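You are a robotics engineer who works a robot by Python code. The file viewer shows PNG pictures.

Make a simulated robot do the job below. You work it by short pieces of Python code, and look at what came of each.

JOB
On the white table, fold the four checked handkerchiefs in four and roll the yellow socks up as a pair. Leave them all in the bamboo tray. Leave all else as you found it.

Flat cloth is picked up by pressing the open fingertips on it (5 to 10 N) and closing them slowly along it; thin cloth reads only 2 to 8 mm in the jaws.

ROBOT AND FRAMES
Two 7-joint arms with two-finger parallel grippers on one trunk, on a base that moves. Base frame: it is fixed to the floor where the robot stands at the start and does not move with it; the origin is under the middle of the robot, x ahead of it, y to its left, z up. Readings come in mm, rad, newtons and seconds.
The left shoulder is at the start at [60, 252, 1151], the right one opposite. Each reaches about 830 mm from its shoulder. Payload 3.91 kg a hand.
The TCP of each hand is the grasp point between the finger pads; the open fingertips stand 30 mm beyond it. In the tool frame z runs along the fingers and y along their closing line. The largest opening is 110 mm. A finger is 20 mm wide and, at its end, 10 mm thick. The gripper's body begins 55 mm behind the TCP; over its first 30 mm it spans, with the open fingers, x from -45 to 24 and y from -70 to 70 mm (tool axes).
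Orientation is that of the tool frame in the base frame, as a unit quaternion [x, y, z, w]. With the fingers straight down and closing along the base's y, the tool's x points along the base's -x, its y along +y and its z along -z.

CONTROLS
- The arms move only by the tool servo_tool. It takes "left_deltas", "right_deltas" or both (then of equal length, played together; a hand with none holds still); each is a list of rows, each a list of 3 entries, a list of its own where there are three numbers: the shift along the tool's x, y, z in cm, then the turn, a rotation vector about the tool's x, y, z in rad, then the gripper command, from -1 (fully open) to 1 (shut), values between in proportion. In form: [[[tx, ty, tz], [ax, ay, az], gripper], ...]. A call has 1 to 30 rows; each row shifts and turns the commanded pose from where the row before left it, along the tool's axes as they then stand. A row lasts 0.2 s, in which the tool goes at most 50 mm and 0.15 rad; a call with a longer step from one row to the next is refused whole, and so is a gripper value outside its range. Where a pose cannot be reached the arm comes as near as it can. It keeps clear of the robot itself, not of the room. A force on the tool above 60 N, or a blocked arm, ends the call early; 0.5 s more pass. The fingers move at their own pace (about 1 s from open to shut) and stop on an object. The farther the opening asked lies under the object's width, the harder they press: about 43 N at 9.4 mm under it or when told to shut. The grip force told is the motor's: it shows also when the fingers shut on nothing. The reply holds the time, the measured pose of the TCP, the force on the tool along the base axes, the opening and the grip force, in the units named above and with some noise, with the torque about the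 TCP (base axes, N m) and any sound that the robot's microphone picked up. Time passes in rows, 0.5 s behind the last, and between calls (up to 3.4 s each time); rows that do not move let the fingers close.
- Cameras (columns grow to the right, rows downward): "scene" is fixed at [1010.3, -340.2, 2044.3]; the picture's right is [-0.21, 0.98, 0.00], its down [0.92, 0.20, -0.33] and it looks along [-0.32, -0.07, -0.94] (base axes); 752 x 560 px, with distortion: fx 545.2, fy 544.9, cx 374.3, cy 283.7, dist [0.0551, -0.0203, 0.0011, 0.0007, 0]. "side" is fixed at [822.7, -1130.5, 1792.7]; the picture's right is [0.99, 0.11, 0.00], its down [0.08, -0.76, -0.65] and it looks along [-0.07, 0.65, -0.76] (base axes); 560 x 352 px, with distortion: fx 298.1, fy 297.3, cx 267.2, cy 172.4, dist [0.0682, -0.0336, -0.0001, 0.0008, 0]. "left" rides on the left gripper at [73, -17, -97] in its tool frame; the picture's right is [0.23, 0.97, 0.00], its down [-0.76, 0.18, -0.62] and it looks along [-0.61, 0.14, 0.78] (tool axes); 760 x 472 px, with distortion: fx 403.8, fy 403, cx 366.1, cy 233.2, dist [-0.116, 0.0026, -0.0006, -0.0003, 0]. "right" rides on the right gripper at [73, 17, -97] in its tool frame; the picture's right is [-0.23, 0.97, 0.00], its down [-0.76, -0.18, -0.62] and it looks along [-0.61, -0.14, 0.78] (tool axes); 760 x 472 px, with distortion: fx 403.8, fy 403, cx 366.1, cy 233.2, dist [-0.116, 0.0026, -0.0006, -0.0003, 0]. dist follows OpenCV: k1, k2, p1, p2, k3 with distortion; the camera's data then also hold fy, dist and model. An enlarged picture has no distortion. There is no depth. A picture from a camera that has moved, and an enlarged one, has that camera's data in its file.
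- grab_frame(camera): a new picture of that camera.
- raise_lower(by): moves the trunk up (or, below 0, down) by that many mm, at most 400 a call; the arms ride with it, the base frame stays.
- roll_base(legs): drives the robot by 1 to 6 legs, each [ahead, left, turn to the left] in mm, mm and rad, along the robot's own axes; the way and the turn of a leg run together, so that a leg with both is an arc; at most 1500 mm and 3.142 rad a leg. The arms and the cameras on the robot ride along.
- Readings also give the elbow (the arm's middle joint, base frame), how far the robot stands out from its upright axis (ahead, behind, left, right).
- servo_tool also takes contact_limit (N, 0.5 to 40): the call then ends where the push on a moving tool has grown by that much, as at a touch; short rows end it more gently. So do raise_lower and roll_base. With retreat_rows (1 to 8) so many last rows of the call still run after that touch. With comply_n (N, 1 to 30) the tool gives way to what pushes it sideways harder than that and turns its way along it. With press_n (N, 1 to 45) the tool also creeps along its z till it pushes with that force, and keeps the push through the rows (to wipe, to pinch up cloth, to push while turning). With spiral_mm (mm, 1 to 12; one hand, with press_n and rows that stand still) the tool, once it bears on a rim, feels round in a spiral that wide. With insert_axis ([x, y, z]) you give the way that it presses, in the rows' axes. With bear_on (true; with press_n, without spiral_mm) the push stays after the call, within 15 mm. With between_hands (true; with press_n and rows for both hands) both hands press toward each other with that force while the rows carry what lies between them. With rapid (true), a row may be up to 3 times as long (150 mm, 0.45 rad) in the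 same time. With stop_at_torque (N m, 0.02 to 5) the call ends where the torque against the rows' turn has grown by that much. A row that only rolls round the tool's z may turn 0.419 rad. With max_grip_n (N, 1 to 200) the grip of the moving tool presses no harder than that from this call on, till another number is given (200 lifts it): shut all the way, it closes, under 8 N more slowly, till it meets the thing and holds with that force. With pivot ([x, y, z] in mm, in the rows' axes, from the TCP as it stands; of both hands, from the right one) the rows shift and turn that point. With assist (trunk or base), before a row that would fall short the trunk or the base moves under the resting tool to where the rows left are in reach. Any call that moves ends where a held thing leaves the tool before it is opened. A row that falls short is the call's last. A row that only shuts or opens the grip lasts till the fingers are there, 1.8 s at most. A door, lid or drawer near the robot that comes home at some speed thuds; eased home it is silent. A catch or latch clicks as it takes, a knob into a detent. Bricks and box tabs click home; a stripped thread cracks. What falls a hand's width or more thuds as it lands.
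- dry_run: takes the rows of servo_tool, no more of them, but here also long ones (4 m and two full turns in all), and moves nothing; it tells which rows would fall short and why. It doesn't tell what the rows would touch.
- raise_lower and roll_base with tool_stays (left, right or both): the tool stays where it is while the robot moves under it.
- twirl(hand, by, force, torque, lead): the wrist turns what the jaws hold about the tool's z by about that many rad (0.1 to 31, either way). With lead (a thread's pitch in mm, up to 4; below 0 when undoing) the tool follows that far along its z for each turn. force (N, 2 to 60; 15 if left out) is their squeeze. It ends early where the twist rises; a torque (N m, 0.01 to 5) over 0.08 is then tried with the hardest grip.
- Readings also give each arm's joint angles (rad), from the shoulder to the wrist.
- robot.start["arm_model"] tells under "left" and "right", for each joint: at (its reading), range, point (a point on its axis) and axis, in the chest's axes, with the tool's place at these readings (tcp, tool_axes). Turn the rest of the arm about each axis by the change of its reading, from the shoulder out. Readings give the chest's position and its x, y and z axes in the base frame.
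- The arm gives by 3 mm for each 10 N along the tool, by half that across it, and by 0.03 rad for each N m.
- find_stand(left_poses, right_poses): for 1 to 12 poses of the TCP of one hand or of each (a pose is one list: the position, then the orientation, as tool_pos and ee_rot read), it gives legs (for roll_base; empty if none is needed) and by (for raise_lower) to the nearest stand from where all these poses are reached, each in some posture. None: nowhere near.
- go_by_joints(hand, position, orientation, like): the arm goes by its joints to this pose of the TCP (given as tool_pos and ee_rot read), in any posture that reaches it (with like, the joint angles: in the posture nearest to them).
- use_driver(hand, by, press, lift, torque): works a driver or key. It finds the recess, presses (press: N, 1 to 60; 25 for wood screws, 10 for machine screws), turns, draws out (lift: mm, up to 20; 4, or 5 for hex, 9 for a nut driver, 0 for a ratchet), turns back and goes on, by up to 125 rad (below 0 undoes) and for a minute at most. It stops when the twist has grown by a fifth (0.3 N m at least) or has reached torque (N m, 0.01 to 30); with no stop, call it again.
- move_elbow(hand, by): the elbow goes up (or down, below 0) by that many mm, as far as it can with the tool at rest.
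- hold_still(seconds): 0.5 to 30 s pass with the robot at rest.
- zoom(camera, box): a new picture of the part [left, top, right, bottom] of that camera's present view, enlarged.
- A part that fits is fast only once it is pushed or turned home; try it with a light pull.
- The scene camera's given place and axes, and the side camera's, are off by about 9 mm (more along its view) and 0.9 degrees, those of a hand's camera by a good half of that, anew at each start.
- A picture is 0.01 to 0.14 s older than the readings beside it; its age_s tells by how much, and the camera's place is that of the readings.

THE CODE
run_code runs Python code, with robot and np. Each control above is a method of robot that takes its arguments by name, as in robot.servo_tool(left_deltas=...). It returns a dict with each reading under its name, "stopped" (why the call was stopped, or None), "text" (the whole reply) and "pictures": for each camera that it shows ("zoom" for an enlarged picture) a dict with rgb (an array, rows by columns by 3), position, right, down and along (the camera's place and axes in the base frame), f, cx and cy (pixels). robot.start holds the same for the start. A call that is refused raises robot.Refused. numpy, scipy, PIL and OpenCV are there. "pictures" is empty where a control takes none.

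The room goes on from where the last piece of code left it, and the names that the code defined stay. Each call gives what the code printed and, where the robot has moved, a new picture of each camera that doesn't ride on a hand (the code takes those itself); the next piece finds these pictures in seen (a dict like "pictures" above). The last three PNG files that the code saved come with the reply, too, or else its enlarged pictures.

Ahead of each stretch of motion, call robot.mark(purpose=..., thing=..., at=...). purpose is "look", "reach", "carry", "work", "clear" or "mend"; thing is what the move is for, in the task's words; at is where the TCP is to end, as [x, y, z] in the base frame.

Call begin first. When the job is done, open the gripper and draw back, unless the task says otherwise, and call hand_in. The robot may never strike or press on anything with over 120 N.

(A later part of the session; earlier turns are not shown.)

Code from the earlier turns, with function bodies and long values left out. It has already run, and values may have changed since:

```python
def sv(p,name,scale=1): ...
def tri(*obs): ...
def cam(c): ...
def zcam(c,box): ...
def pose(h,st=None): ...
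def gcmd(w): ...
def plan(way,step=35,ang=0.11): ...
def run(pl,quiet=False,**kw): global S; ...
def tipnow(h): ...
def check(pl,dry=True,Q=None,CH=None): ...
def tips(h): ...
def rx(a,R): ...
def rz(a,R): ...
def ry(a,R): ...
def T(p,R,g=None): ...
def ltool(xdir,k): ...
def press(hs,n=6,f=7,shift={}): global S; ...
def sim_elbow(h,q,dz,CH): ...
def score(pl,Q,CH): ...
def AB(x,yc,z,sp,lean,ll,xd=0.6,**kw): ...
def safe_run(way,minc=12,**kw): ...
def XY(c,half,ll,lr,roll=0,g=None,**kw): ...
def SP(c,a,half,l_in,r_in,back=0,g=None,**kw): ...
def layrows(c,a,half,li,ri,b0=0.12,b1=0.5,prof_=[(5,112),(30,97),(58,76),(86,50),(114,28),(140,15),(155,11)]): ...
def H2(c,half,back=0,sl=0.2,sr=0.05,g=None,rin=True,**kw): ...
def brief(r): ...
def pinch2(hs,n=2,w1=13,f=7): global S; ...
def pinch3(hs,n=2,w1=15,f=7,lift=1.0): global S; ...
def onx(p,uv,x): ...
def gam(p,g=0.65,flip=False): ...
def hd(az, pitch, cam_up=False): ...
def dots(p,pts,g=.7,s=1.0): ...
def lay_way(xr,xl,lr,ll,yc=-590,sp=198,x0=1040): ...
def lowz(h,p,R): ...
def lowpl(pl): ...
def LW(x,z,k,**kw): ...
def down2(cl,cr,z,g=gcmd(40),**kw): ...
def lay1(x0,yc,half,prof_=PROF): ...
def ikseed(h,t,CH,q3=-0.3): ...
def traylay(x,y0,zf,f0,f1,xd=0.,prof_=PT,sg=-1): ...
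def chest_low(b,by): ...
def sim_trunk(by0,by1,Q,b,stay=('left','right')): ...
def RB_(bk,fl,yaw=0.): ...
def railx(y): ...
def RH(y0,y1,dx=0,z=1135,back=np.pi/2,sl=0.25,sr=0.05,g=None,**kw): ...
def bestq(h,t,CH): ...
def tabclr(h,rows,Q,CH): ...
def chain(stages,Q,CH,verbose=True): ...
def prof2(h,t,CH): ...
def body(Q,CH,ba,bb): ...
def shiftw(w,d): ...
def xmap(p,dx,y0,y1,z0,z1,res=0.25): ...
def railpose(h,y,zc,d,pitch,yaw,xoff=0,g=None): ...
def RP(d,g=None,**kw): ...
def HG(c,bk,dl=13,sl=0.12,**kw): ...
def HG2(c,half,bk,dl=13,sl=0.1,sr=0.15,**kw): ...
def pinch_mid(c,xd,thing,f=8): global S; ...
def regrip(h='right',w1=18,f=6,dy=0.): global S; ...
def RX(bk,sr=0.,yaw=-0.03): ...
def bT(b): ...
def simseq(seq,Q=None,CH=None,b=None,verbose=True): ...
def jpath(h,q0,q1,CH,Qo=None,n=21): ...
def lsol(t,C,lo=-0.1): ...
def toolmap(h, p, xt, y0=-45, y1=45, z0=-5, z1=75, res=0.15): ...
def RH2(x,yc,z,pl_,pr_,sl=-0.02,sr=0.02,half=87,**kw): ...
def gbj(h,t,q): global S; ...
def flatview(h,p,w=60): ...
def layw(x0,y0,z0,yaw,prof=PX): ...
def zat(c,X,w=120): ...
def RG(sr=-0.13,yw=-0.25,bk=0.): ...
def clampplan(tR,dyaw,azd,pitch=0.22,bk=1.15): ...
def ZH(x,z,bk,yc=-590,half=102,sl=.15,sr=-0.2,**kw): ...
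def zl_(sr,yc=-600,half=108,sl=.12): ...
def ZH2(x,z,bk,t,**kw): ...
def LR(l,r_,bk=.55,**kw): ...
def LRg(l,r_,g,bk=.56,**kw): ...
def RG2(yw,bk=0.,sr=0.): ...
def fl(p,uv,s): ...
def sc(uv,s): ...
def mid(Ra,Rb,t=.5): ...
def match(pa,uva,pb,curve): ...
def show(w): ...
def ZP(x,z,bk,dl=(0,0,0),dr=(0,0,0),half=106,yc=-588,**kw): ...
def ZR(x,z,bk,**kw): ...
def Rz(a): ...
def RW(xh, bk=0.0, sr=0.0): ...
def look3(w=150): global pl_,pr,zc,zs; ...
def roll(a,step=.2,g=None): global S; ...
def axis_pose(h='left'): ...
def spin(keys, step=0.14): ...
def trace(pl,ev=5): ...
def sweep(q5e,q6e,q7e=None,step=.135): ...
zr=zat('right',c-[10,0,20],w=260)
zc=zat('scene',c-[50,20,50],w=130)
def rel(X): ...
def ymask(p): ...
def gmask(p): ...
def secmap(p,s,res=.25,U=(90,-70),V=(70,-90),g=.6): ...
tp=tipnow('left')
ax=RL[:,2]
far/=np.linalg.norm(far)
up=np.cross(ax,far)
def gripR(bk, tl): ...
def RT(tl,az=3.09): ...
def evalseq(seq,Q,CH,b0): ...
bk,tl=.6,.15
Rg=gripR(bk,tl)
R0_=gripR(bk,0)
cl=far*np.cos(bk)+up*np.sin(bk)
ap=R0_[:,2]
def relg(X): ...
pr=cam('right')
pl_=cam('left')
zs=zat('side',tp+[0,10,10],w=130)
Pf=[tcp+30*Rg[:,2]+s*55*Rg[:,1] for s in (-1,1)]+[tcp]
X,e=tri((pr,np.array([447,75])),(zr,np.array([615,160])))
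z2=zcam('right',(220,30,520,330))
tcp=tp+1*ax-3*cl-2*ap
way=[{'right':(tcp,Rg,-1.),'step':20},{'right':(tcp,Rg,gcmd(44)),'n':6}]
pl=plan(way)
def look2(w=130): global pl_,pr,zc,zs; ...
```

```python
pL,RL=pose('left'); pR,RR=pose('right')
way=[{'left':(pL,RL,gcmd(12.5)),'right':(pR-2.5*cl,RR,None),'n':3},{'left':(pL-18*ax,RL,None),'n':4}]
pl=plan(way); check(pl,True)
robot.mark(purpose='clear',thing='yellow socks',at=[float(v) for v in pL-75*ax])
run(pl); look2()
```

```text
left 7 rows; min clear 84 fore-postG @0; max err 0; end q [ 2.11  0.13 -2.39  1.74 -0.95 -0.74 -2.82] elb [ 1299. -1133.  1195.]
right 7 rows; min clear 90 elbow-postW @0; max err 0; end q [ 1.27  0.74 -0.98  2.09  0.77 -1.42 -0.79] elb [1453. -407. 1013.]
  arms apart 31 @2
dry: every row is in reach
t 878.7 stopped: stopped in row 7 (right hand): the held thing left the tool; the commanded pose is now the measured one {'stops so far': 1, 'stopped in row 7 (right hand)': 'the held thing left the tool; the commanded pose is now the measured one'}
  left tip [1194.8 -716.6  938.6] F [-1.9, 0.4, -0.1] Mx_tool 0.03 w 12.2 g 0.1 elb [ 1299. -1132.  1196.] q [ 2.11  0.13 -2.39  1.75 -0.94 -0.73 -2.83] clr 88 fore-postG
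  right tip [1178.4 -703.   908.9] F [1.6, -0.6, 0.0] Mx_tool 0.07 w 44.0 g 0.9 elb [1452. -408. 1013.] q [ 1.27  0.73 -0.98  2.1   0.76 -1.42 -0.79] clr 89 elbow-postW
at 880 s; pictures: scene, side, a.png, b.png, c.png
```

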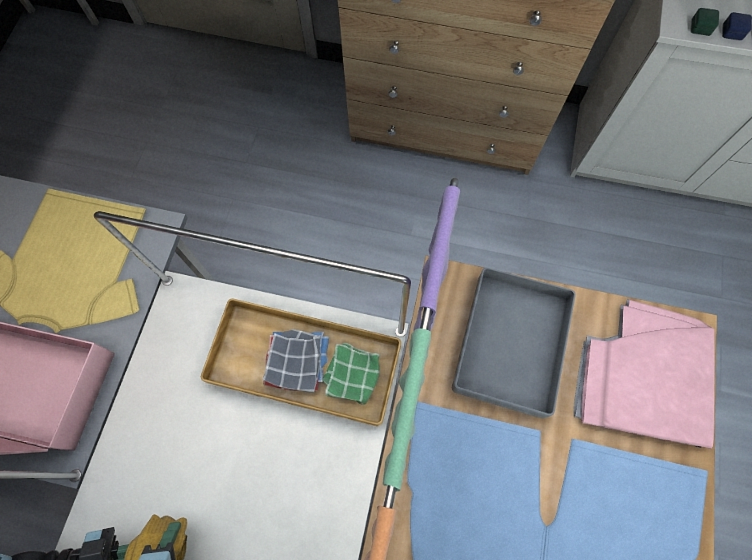

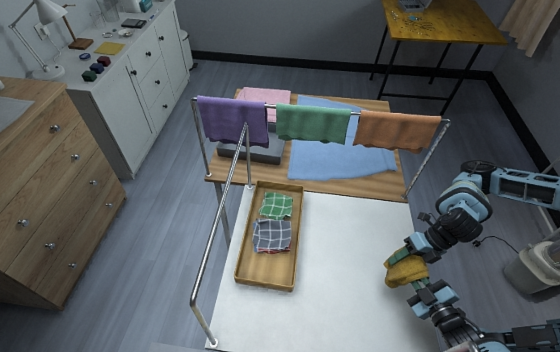

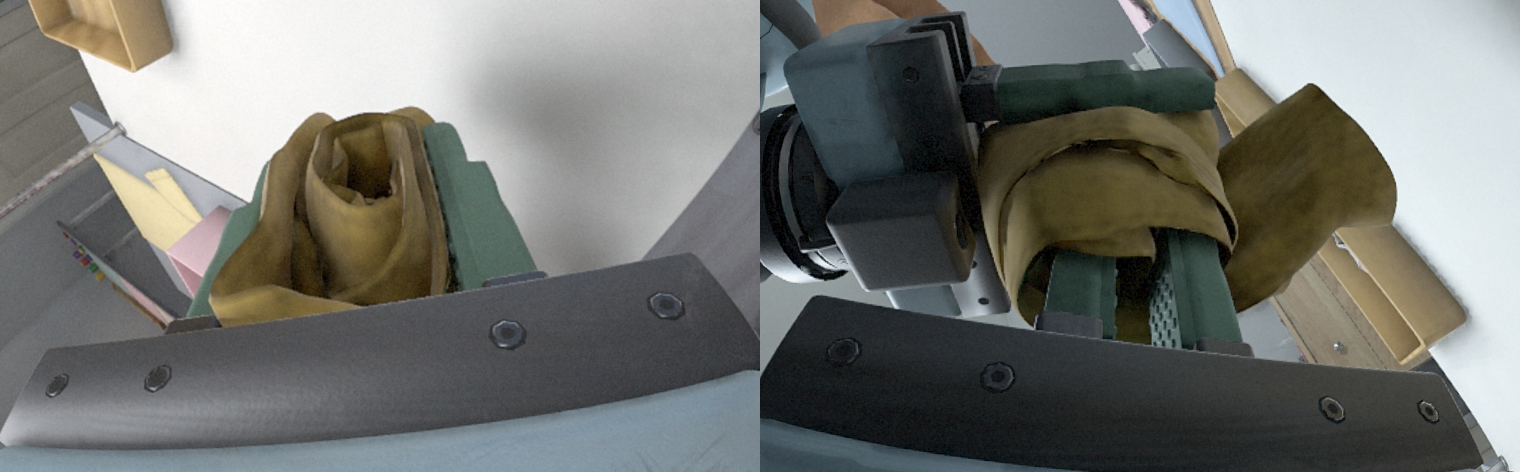

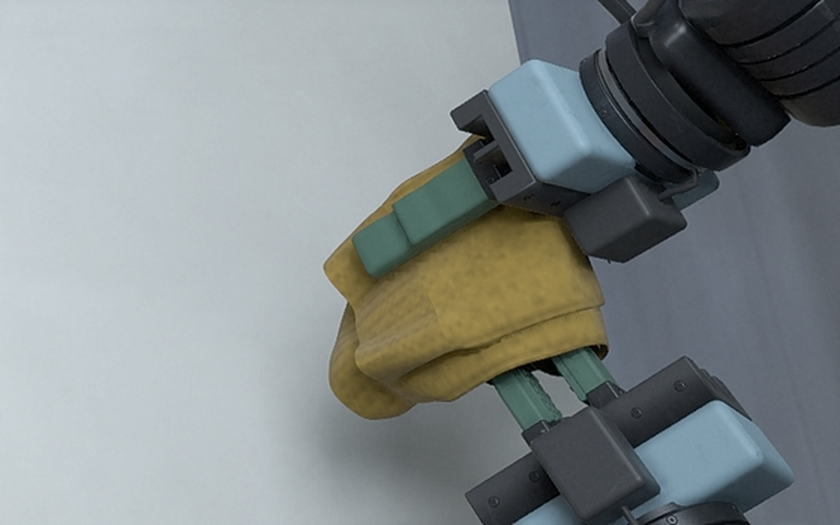

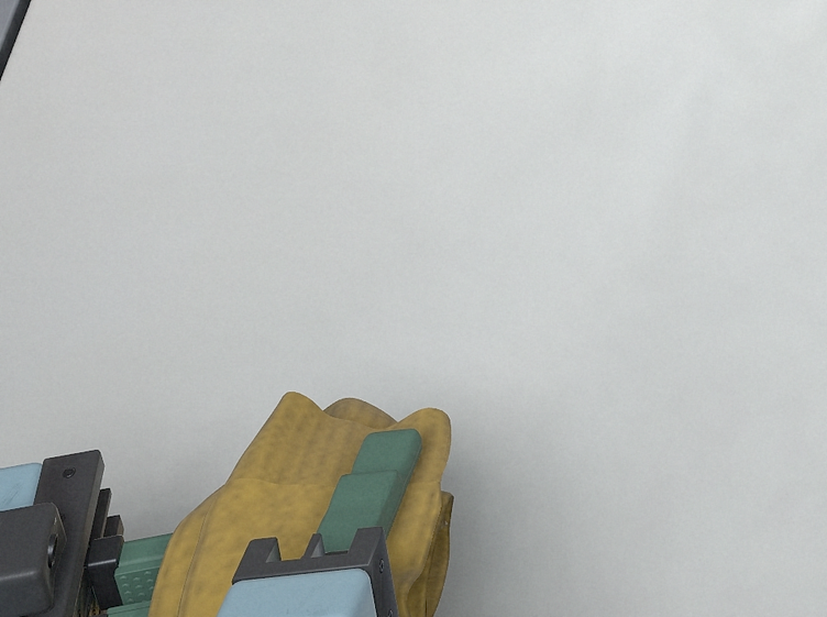

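```python
pL,RL=pose('left'); pR,RR=pose('right'); print((pR-tipnow('left'))@ax)
pR2=pR-9*ax
way=[{'right':(pR2,RR,None),'n':2},{'right':(pR2,RR,1.),'n':6}]
pl=plan(way); check(pl,True)
robot.mark(purpose='reach',thing='yellow socks',at=[float(v) for v in pR2])
run(pl,max_grip_n=14); print((pose('right')[0]-tipnow('left'))@ax); look2()
```

```text
18.77640790683456
right 8 rows; min clear 89 elbow-postW @1; max err 0; end q [ 1.27  0.72 -0.99  2.1   0.75 -1.44 -0.77] elb [1449. -413. 1011.]
  arms apart 39 @1
dry: every row is in reach
t 882.2 stopped: None {'stops so far': 1}
  left tip [1194.4 -718.2  939.6] F [-1.5, -3.6, 2.2] Mx_tool 0.06 w 12.2 g 0.1 elb [ 1299. -1134.  1196.] q [ 2.11  0.13 -2.38  1.75 -0.94 -0.73 -2.82] clr 88 fore-postG
  right tip [1181.6 -710.   910. ] F [1.4, 3.4, 0.6] Mx_tool 0.28 w 36.6 g 11.6 elb [1450. -412. 1011.] q [ 1.27  0.72 -0.99  2.11  0.75 -1.44 -0.77] clr 90 elbow-postW
12.454366242361543
at 882 s; pictures: scene, side, a.png, b.png, c.png
```

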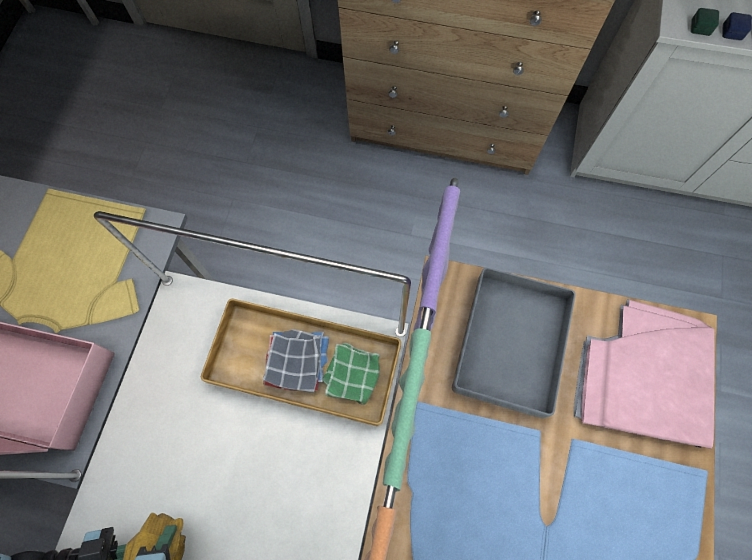

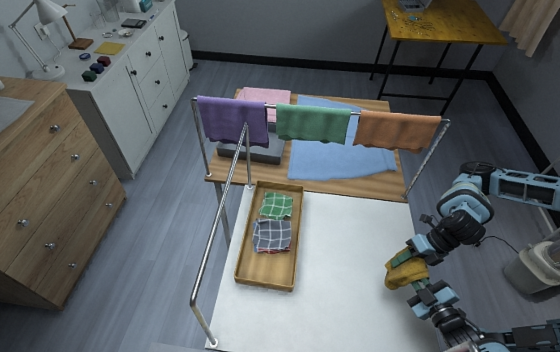

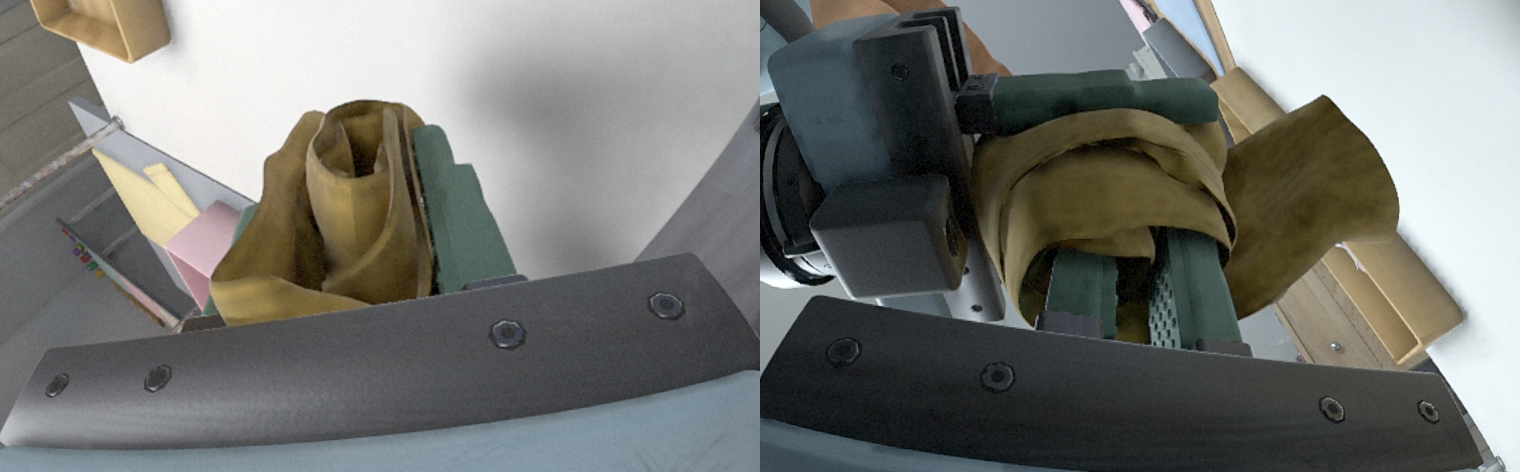

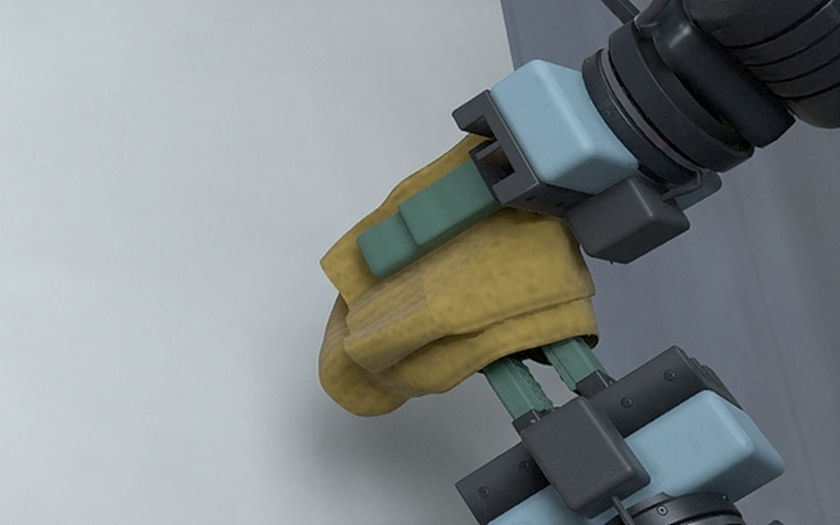

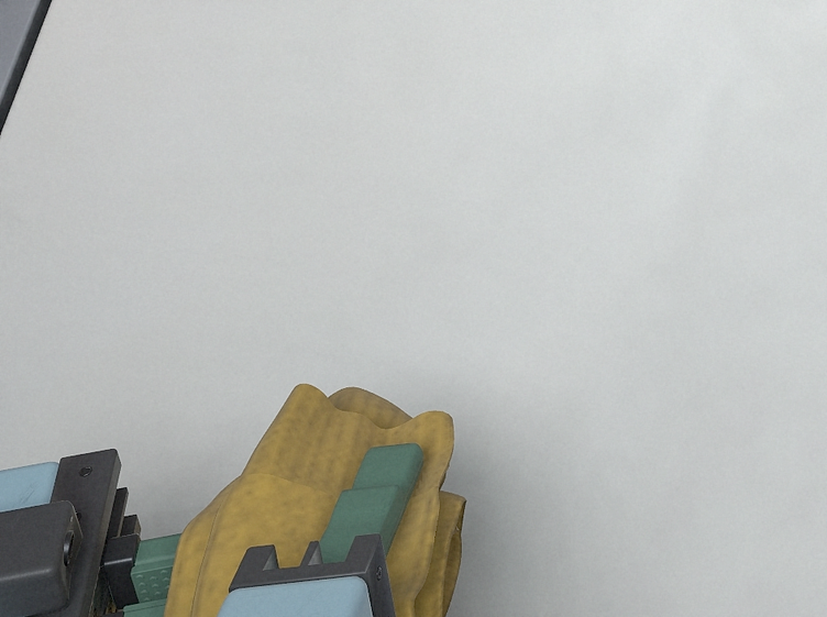

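```python
pL,RL=pose('left'); pR,RR=pose('right')
way=[{'left':(pL-10*ax,RL,None),'right':(pR,RR,1.),'n':5},{'left':(pL-10*ax,RL,None),'n':3}]
pl=plan(way)
robot.mark(purpose='clear',thing='yellow socks',at=[float(v) for v in pL-70*ax])
run(pl,max_grip_n=14); print((pose('right')[0]-tipnow('left'))@ax); look2()
```

```text
t 884.6 stopped: None {'stops so far': 1}
  left tip [1197.5 -726.7  940.6] F [-4.0, -2.4, 0.7] Mx_tool -0.01 w 11.8 g 0.0 elb [ 1300. -1141.  1199.] q [ 2.12  0.15 -2.39  1.78 -0.94 -0.74 -2.84] clr 91 fore-postG
  right tip [1182.5 -710.9  909.7] F [3.9, 2.2, 0.6] Mx_tool 0.15 w 26.6 g 9.6 elb [1449. -413. 1011.] q [ 1.27  0.72 -0.99  2.11  0.75 -1.45 -0.77] clr 89 elbow-postW
20.4324578332686
at 886 s; pictures: scene, side, a.png, b.png, c.png
```

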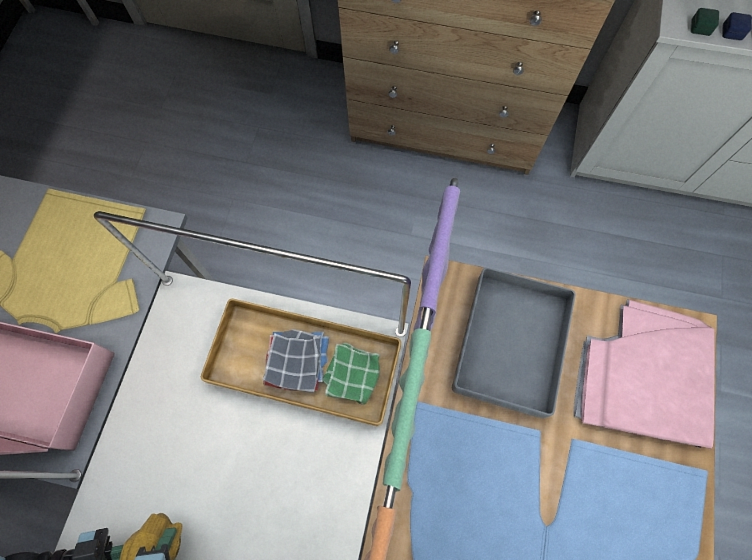

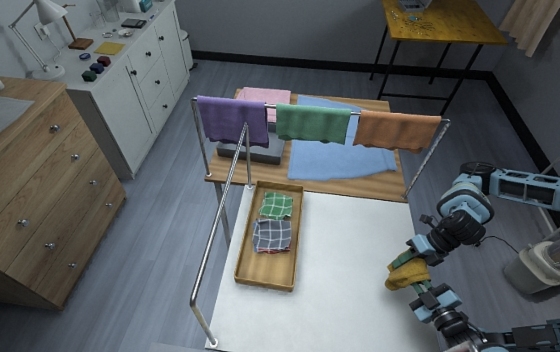

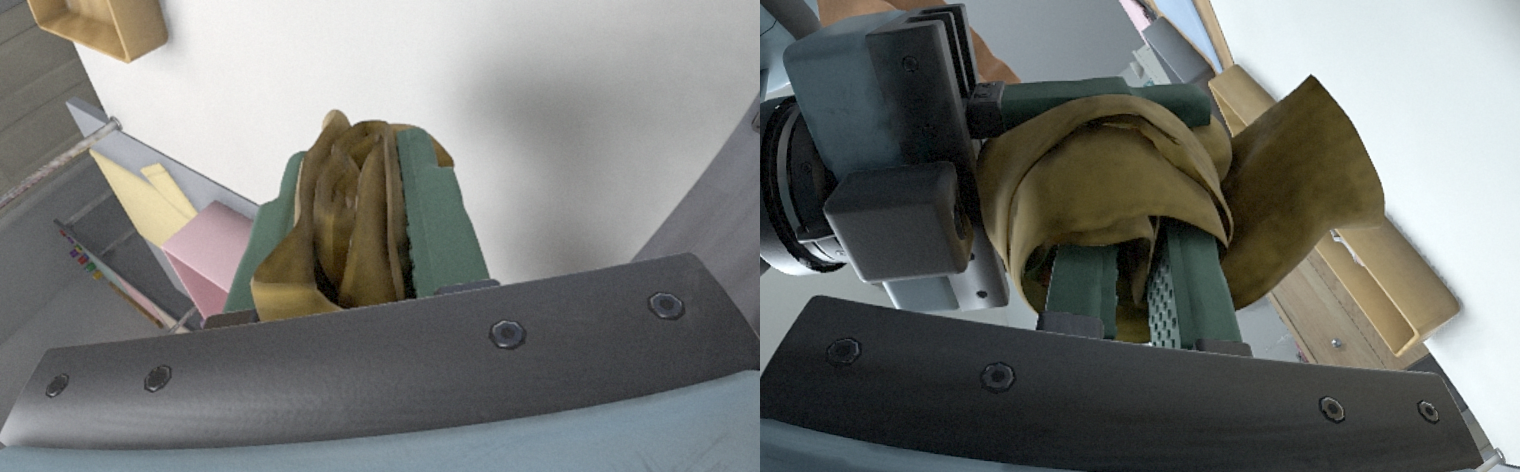

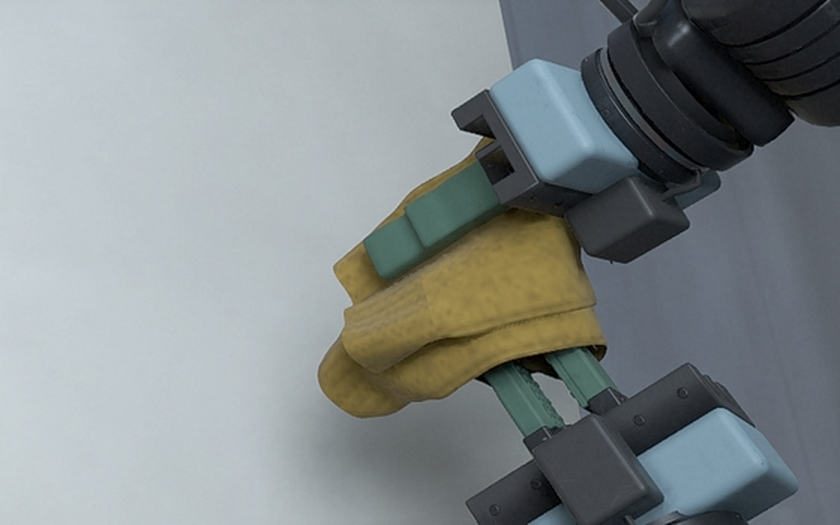

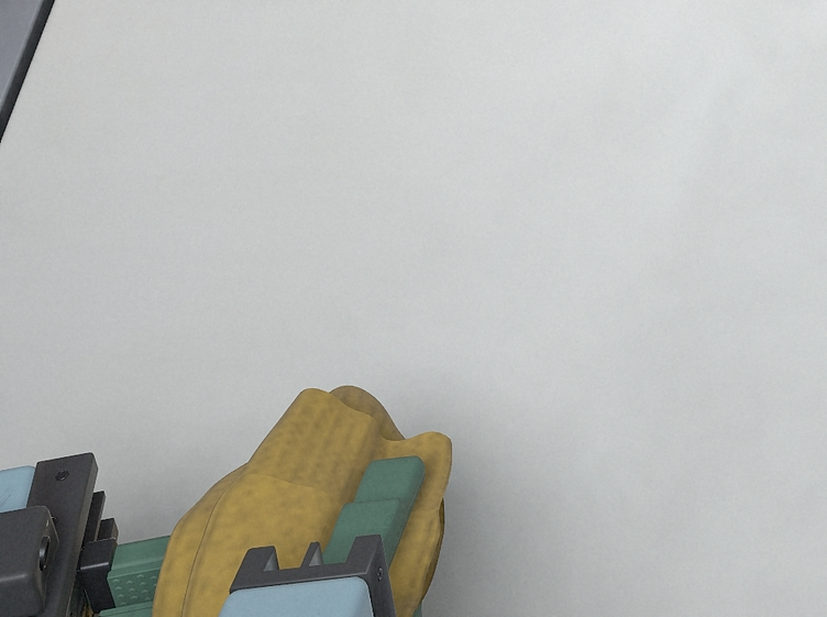

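```python
z2=zcam('right',(220,90,520,330)); z3_=zcam('left',(180,50,560,350))
sv(gam(z2,.6),'a.png',1.3); sv(gam(z3_,.55),'b.png',1.3)
r=robot.hold_still(seconds=0.5); S=r; brief(r)
```

```text
t 891.7 stopped: None {'stops so far': 1}
  left tip [1197.3 -726.9  940.6] F [-3.5, -2.9, 1.2] Mx_tool -0.00 w 11.8 g 0.1 elb [ 1300. -1141.  1199.] q [ 2.12  0.15 -2.39  1.78 -0.94 -0.74 -2.84] clr 91 fore-postG
  right tip [1182.3 -711.2  909.8] F [3.7, 2.7, 0.7] Mx_tool 0.16 w 25.5 g 11.4 elb [1450. -412. 1011.] q [ 1.27  0.72 -0.99  2.11  0.75 -1.43 -0.77] clr 90 elbow-postW
at 892 s; pictures: scene, side, a.png, b.png
```

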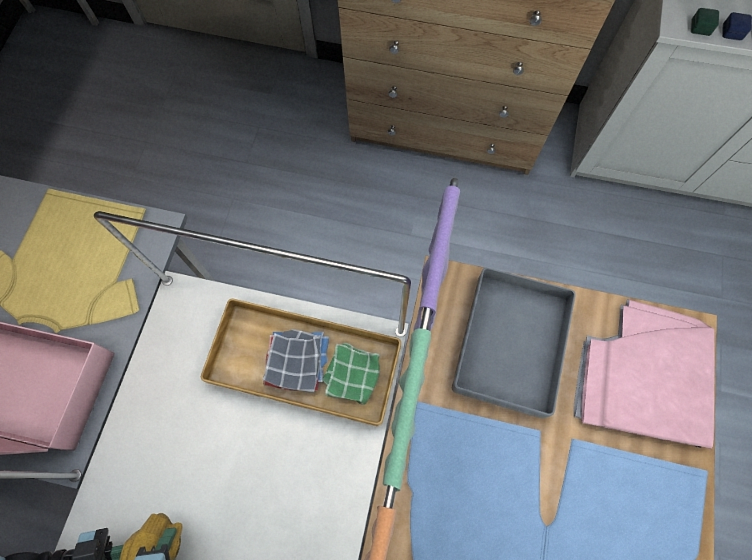

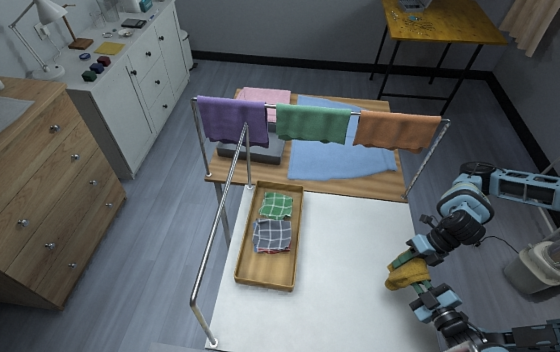

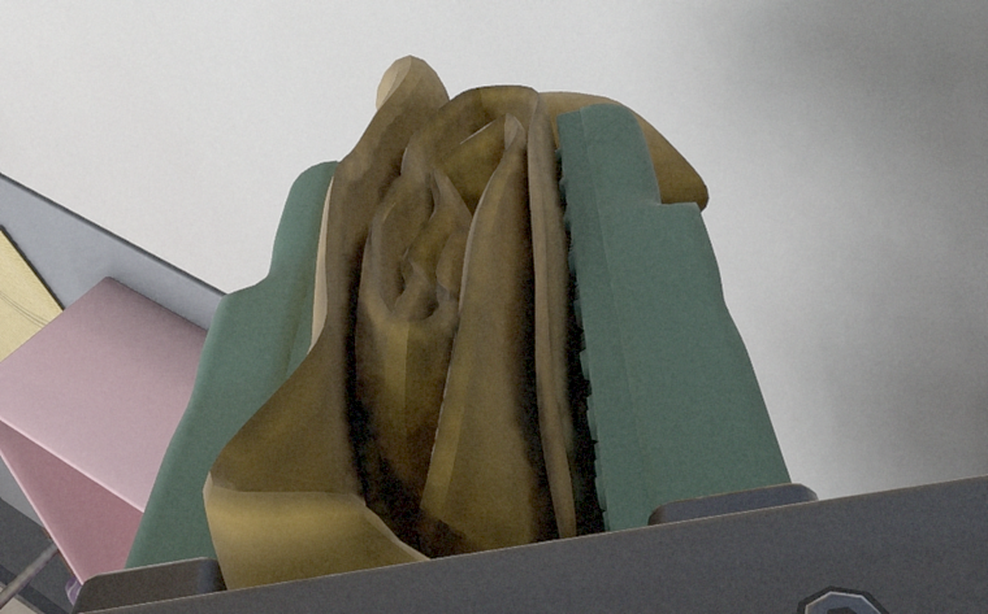

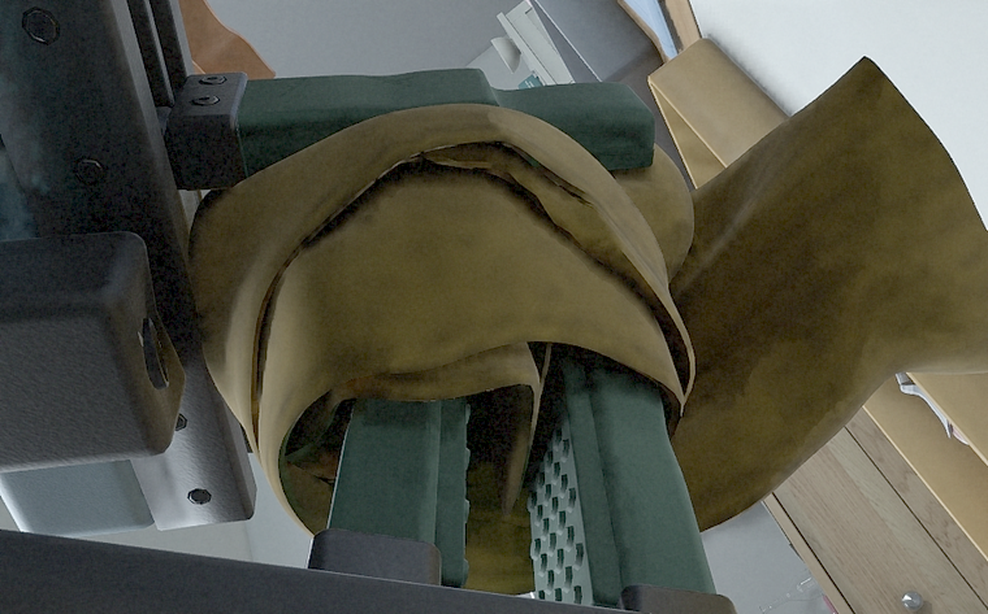

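```python
pL,RL=pose('left'); pR,RR=pose('right')
way=[{'left':(pL+5*cl,RL,None),'right':(pR,RR,1.),'n':2},{'left':(pL+5*cl,RL,None),'n':3},{'left':(pL+5*cl-7*ax,RL,None),'n':4},{'left':(pL+5*cl-7*ax,RL,None),'n':2}]
pl=plan(way)
run(pl,max_grip_n=30); print((pose('right')[0]-tipnow('left'))@ax)
def FL(): F=np.array(S['left_contact_force'])-[-.6,.2,-.7]; print('F left ax,cl,ap',np.round([F@ax,F@cl,F@ap],1))
FL()
z2=zcam('right',(220,90,520,330)); z3_=zcam('left',(180,50,560,350)); zs=zat('side',pR-[10,10,10],w=130)
sv(gam(z2,.6),'a.png',1.2); sv(gam(z3_,.55),'b.png',1.2); sv(gam(zs,.75),'c.png',1.5)
```

```text
t 898.3 stopped: None {'stops so far': 1}
  left tip [1197.2 -732.5  943.6] F [1.0, 1.1, -4.3] Mx_tool 0.03 w 12.2 g 0.1 elb [ 1300. -1148.  1202.] q [ 2.13  0.17 -2.4   1.79 -0.96 -0.73 -2.83] clr 91 fore-postG
  right tip [1181.5 -712.4  912.3] F [-1.3, -1.1, 4.2] Mx_tool 0.04 w 16.3 g 24.3 elb [1448. -413. 1011.] q [ 1.28  0.71 -0.99  2.11  0.75 -1.44 -0.77] clr 88 elbow-postW
24.83850945257423
F left ax,cl,ap [ 0.8 -3.5  1.9]
at 899 s; pictures: scene, side, a.png, b.png, c.png
```

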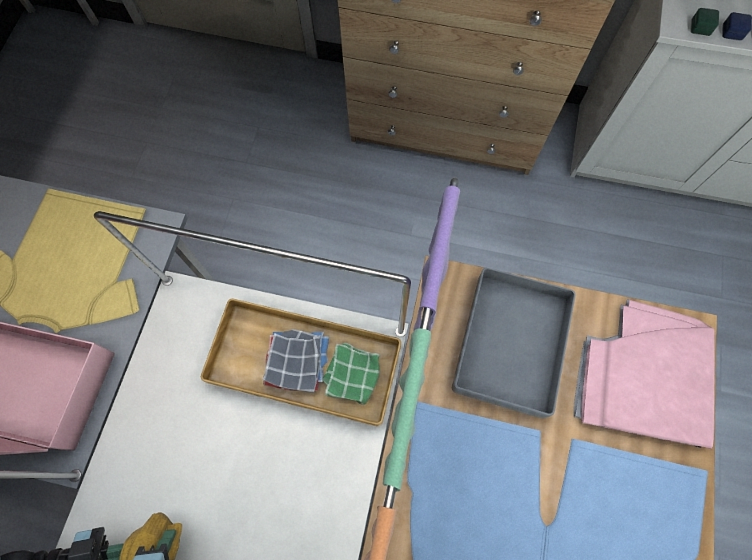

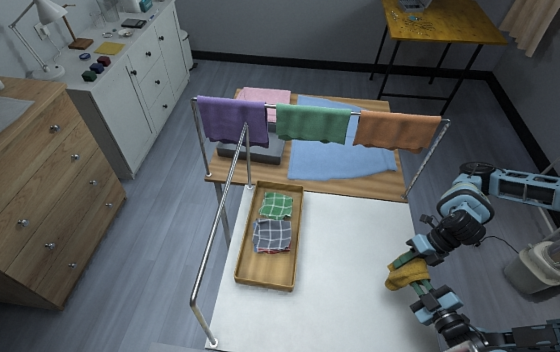

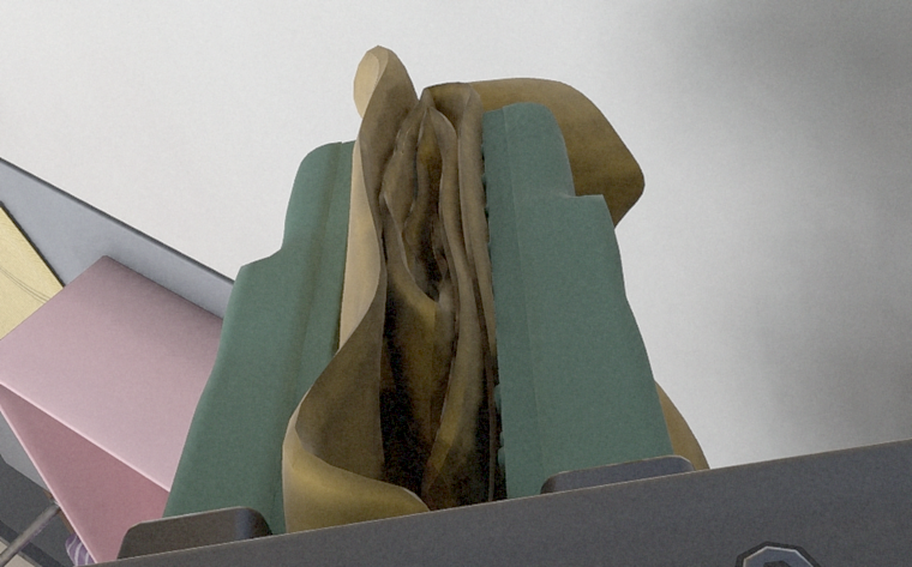

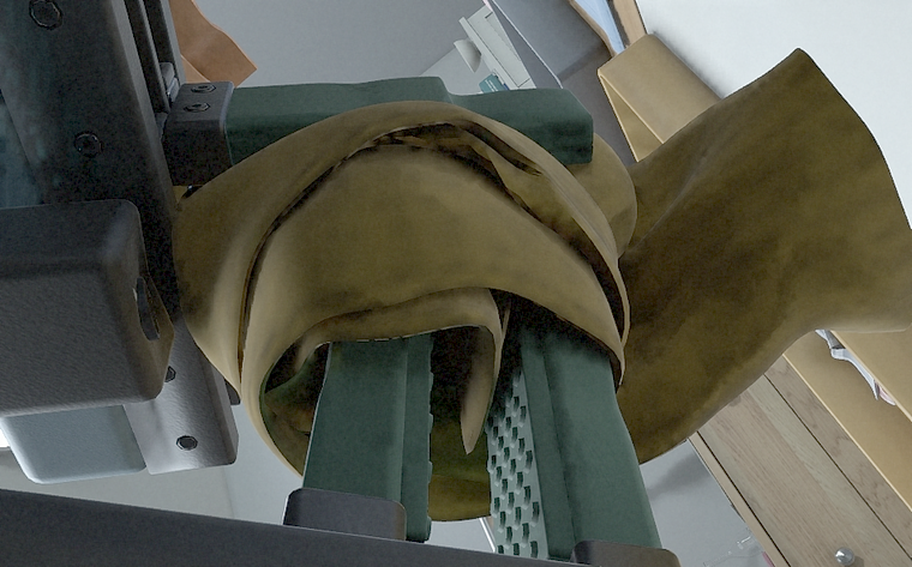

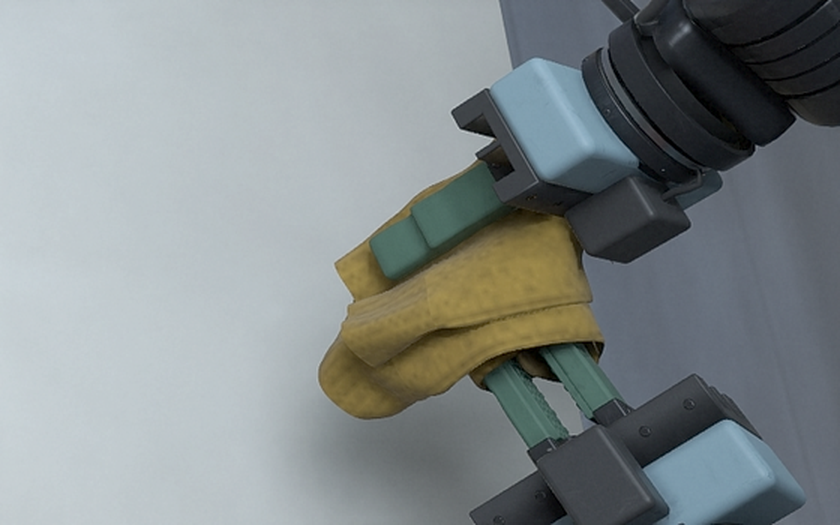

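```python
pL,RL=pose('left')
pl=plan([{'left':(pL-1*cl-24*ax,RL,None),'n':7}])
run(pl); print((pose('right')[0]-tipnow('left'))@ax); FL()
z2=zcam('right',(220,90,520,330)); z3_=zcam('left',(180,50,560,350)); zs=zat('side',pR-[10,10,10],w=130)
sv(gam(z2,.6),'a.png',1.0); sv(gam(z3_,.55),'b.png',1.2); sv(gam(zs,.75),'c.png',1.5)
```

```text
t 900.3 stopped: None {'stops so far': 1}
  left tip [1206.9 -754.9  946.8] F [-0.4, 0.4, -0.3] Mx_tool 0.06 w 12.6 g 0.1 elb [ 1303. -1168.  1207.] q [ 2.15  0.23 -2.41  1.87 -0.97 -0.75 -2.85] clr 103 fore-postG
  right tip [1181.9 -711.6  910.6] F [0.5, -0.6, 0.5] Mx_tool 0.06 w 14.1 g 22.6 elb [1449. -413. 1011.] q [ 1.27  0.72 -0.99  2.11  0.75 -1.44 -0.77] clr 89 elbow-postW
50.1697226354994
F left ax,cl,ap [ 0.   0.  -0.5]
at 900 s; pictures: scene, side, a.png, b.png, c.png
```

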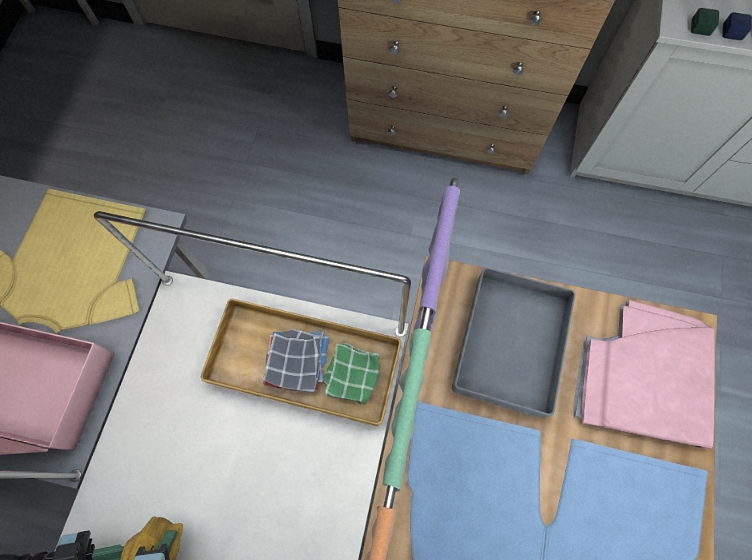

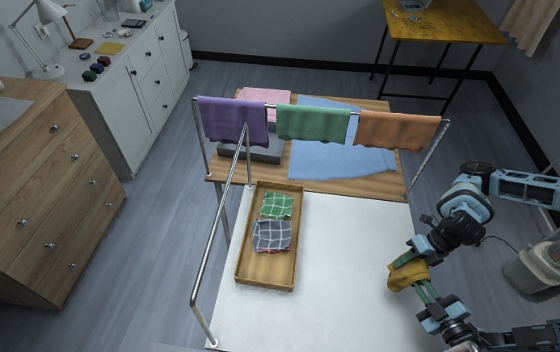

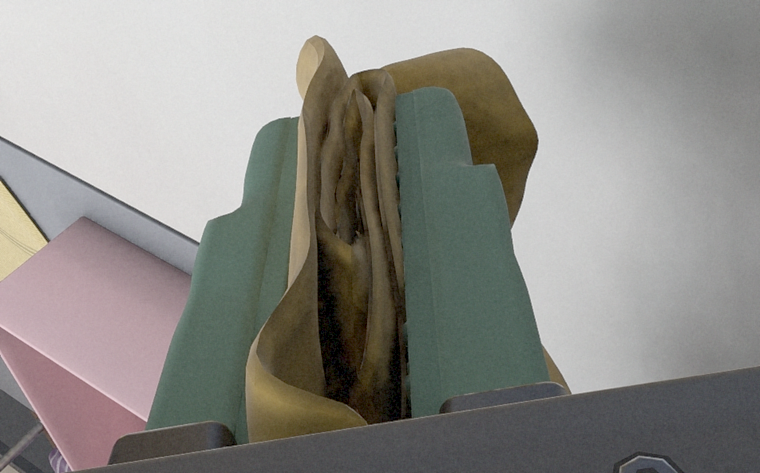

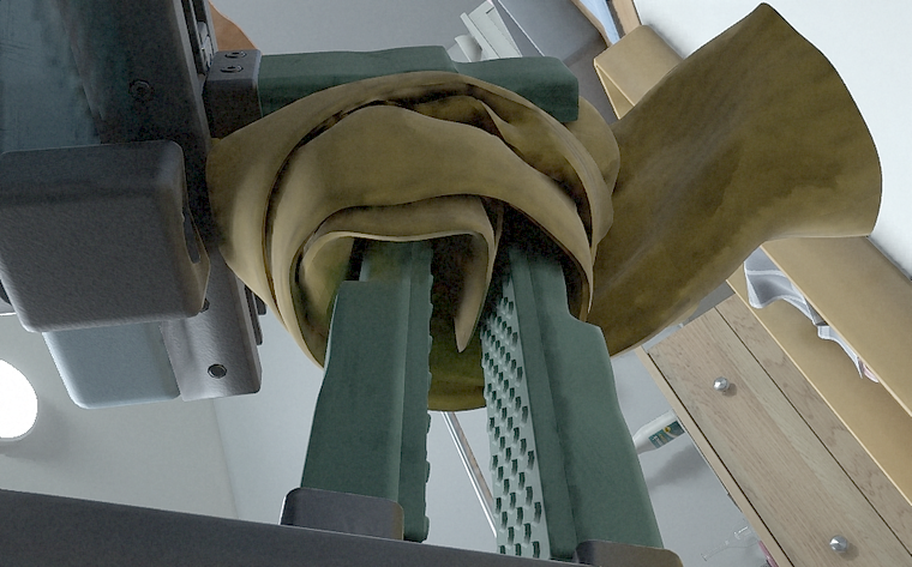

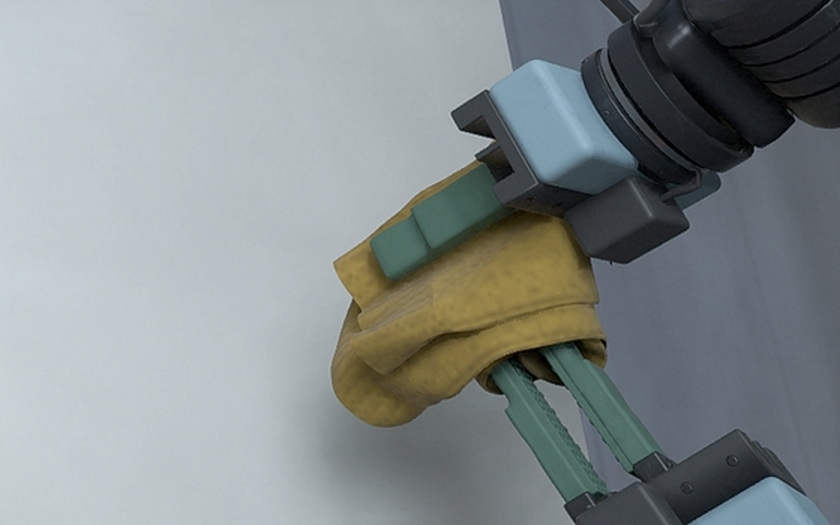

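```python
pL,RL=pose('left')
pl=plan([{'left':(pL-25*ax,RL,None),'n':4},{'left':(pL-65*ax+[10,0,0],RL,None),'n':3}]); check(pl,False)
robot.mark(purpose='clear',thing='yellow socks',at=[float(v) for v in pl['left'][-1][0]])
run(pl); FL()
z2=zcam('right',(220,90,520,330)); pl_=cam('left'); z3_=zat('left',pR-40*ax,w=300); zs=zat('side',pR-[10,20,10],w=110)
sv(gam(z2,.6),'a.png',1.0); sv(gam(z3_,.55),'b.png',1.2); sv(gam(zs,.75),'c.png',1.5)
```

```text
left 7 rows; min clear 103 hand-postG @6; max err 0; end q [ 2.22  0.39 -2.5   2.08 -1.03 -0.8  -2.91] elb [ 1317. -1221.  1224.]
  arms apart 81 @0
t 902.3 stopped: None {'stops so far': 1}
  left tip [1240.4 -814.4  957.2] F [-0.4, 0.2, -0.3] Mx_tool 0.03 w 12.6 g 0.1 elb [ 1316. -1219.  1225.] q [ 2.21  0.38 -2.5   2.08 -1.03 -0.81 -2.91] clr 103 hand-postG
  right tip [1181.9 -711.5  910.5] F [0.3, -0.3, 0.3] Mx_tool 0.04 w 14.1 g 23.2 elb [1450. -413. 1012.] q [ 1.27  0.72 -0.99  2.1   0.74 -1.44 -0.77] clr 90 elbow-postW
F left ax,cl,ap [-0.1  0.1 -0.4]
at 904 s; pictures: scene, side, a.png, b.png, c.png
```

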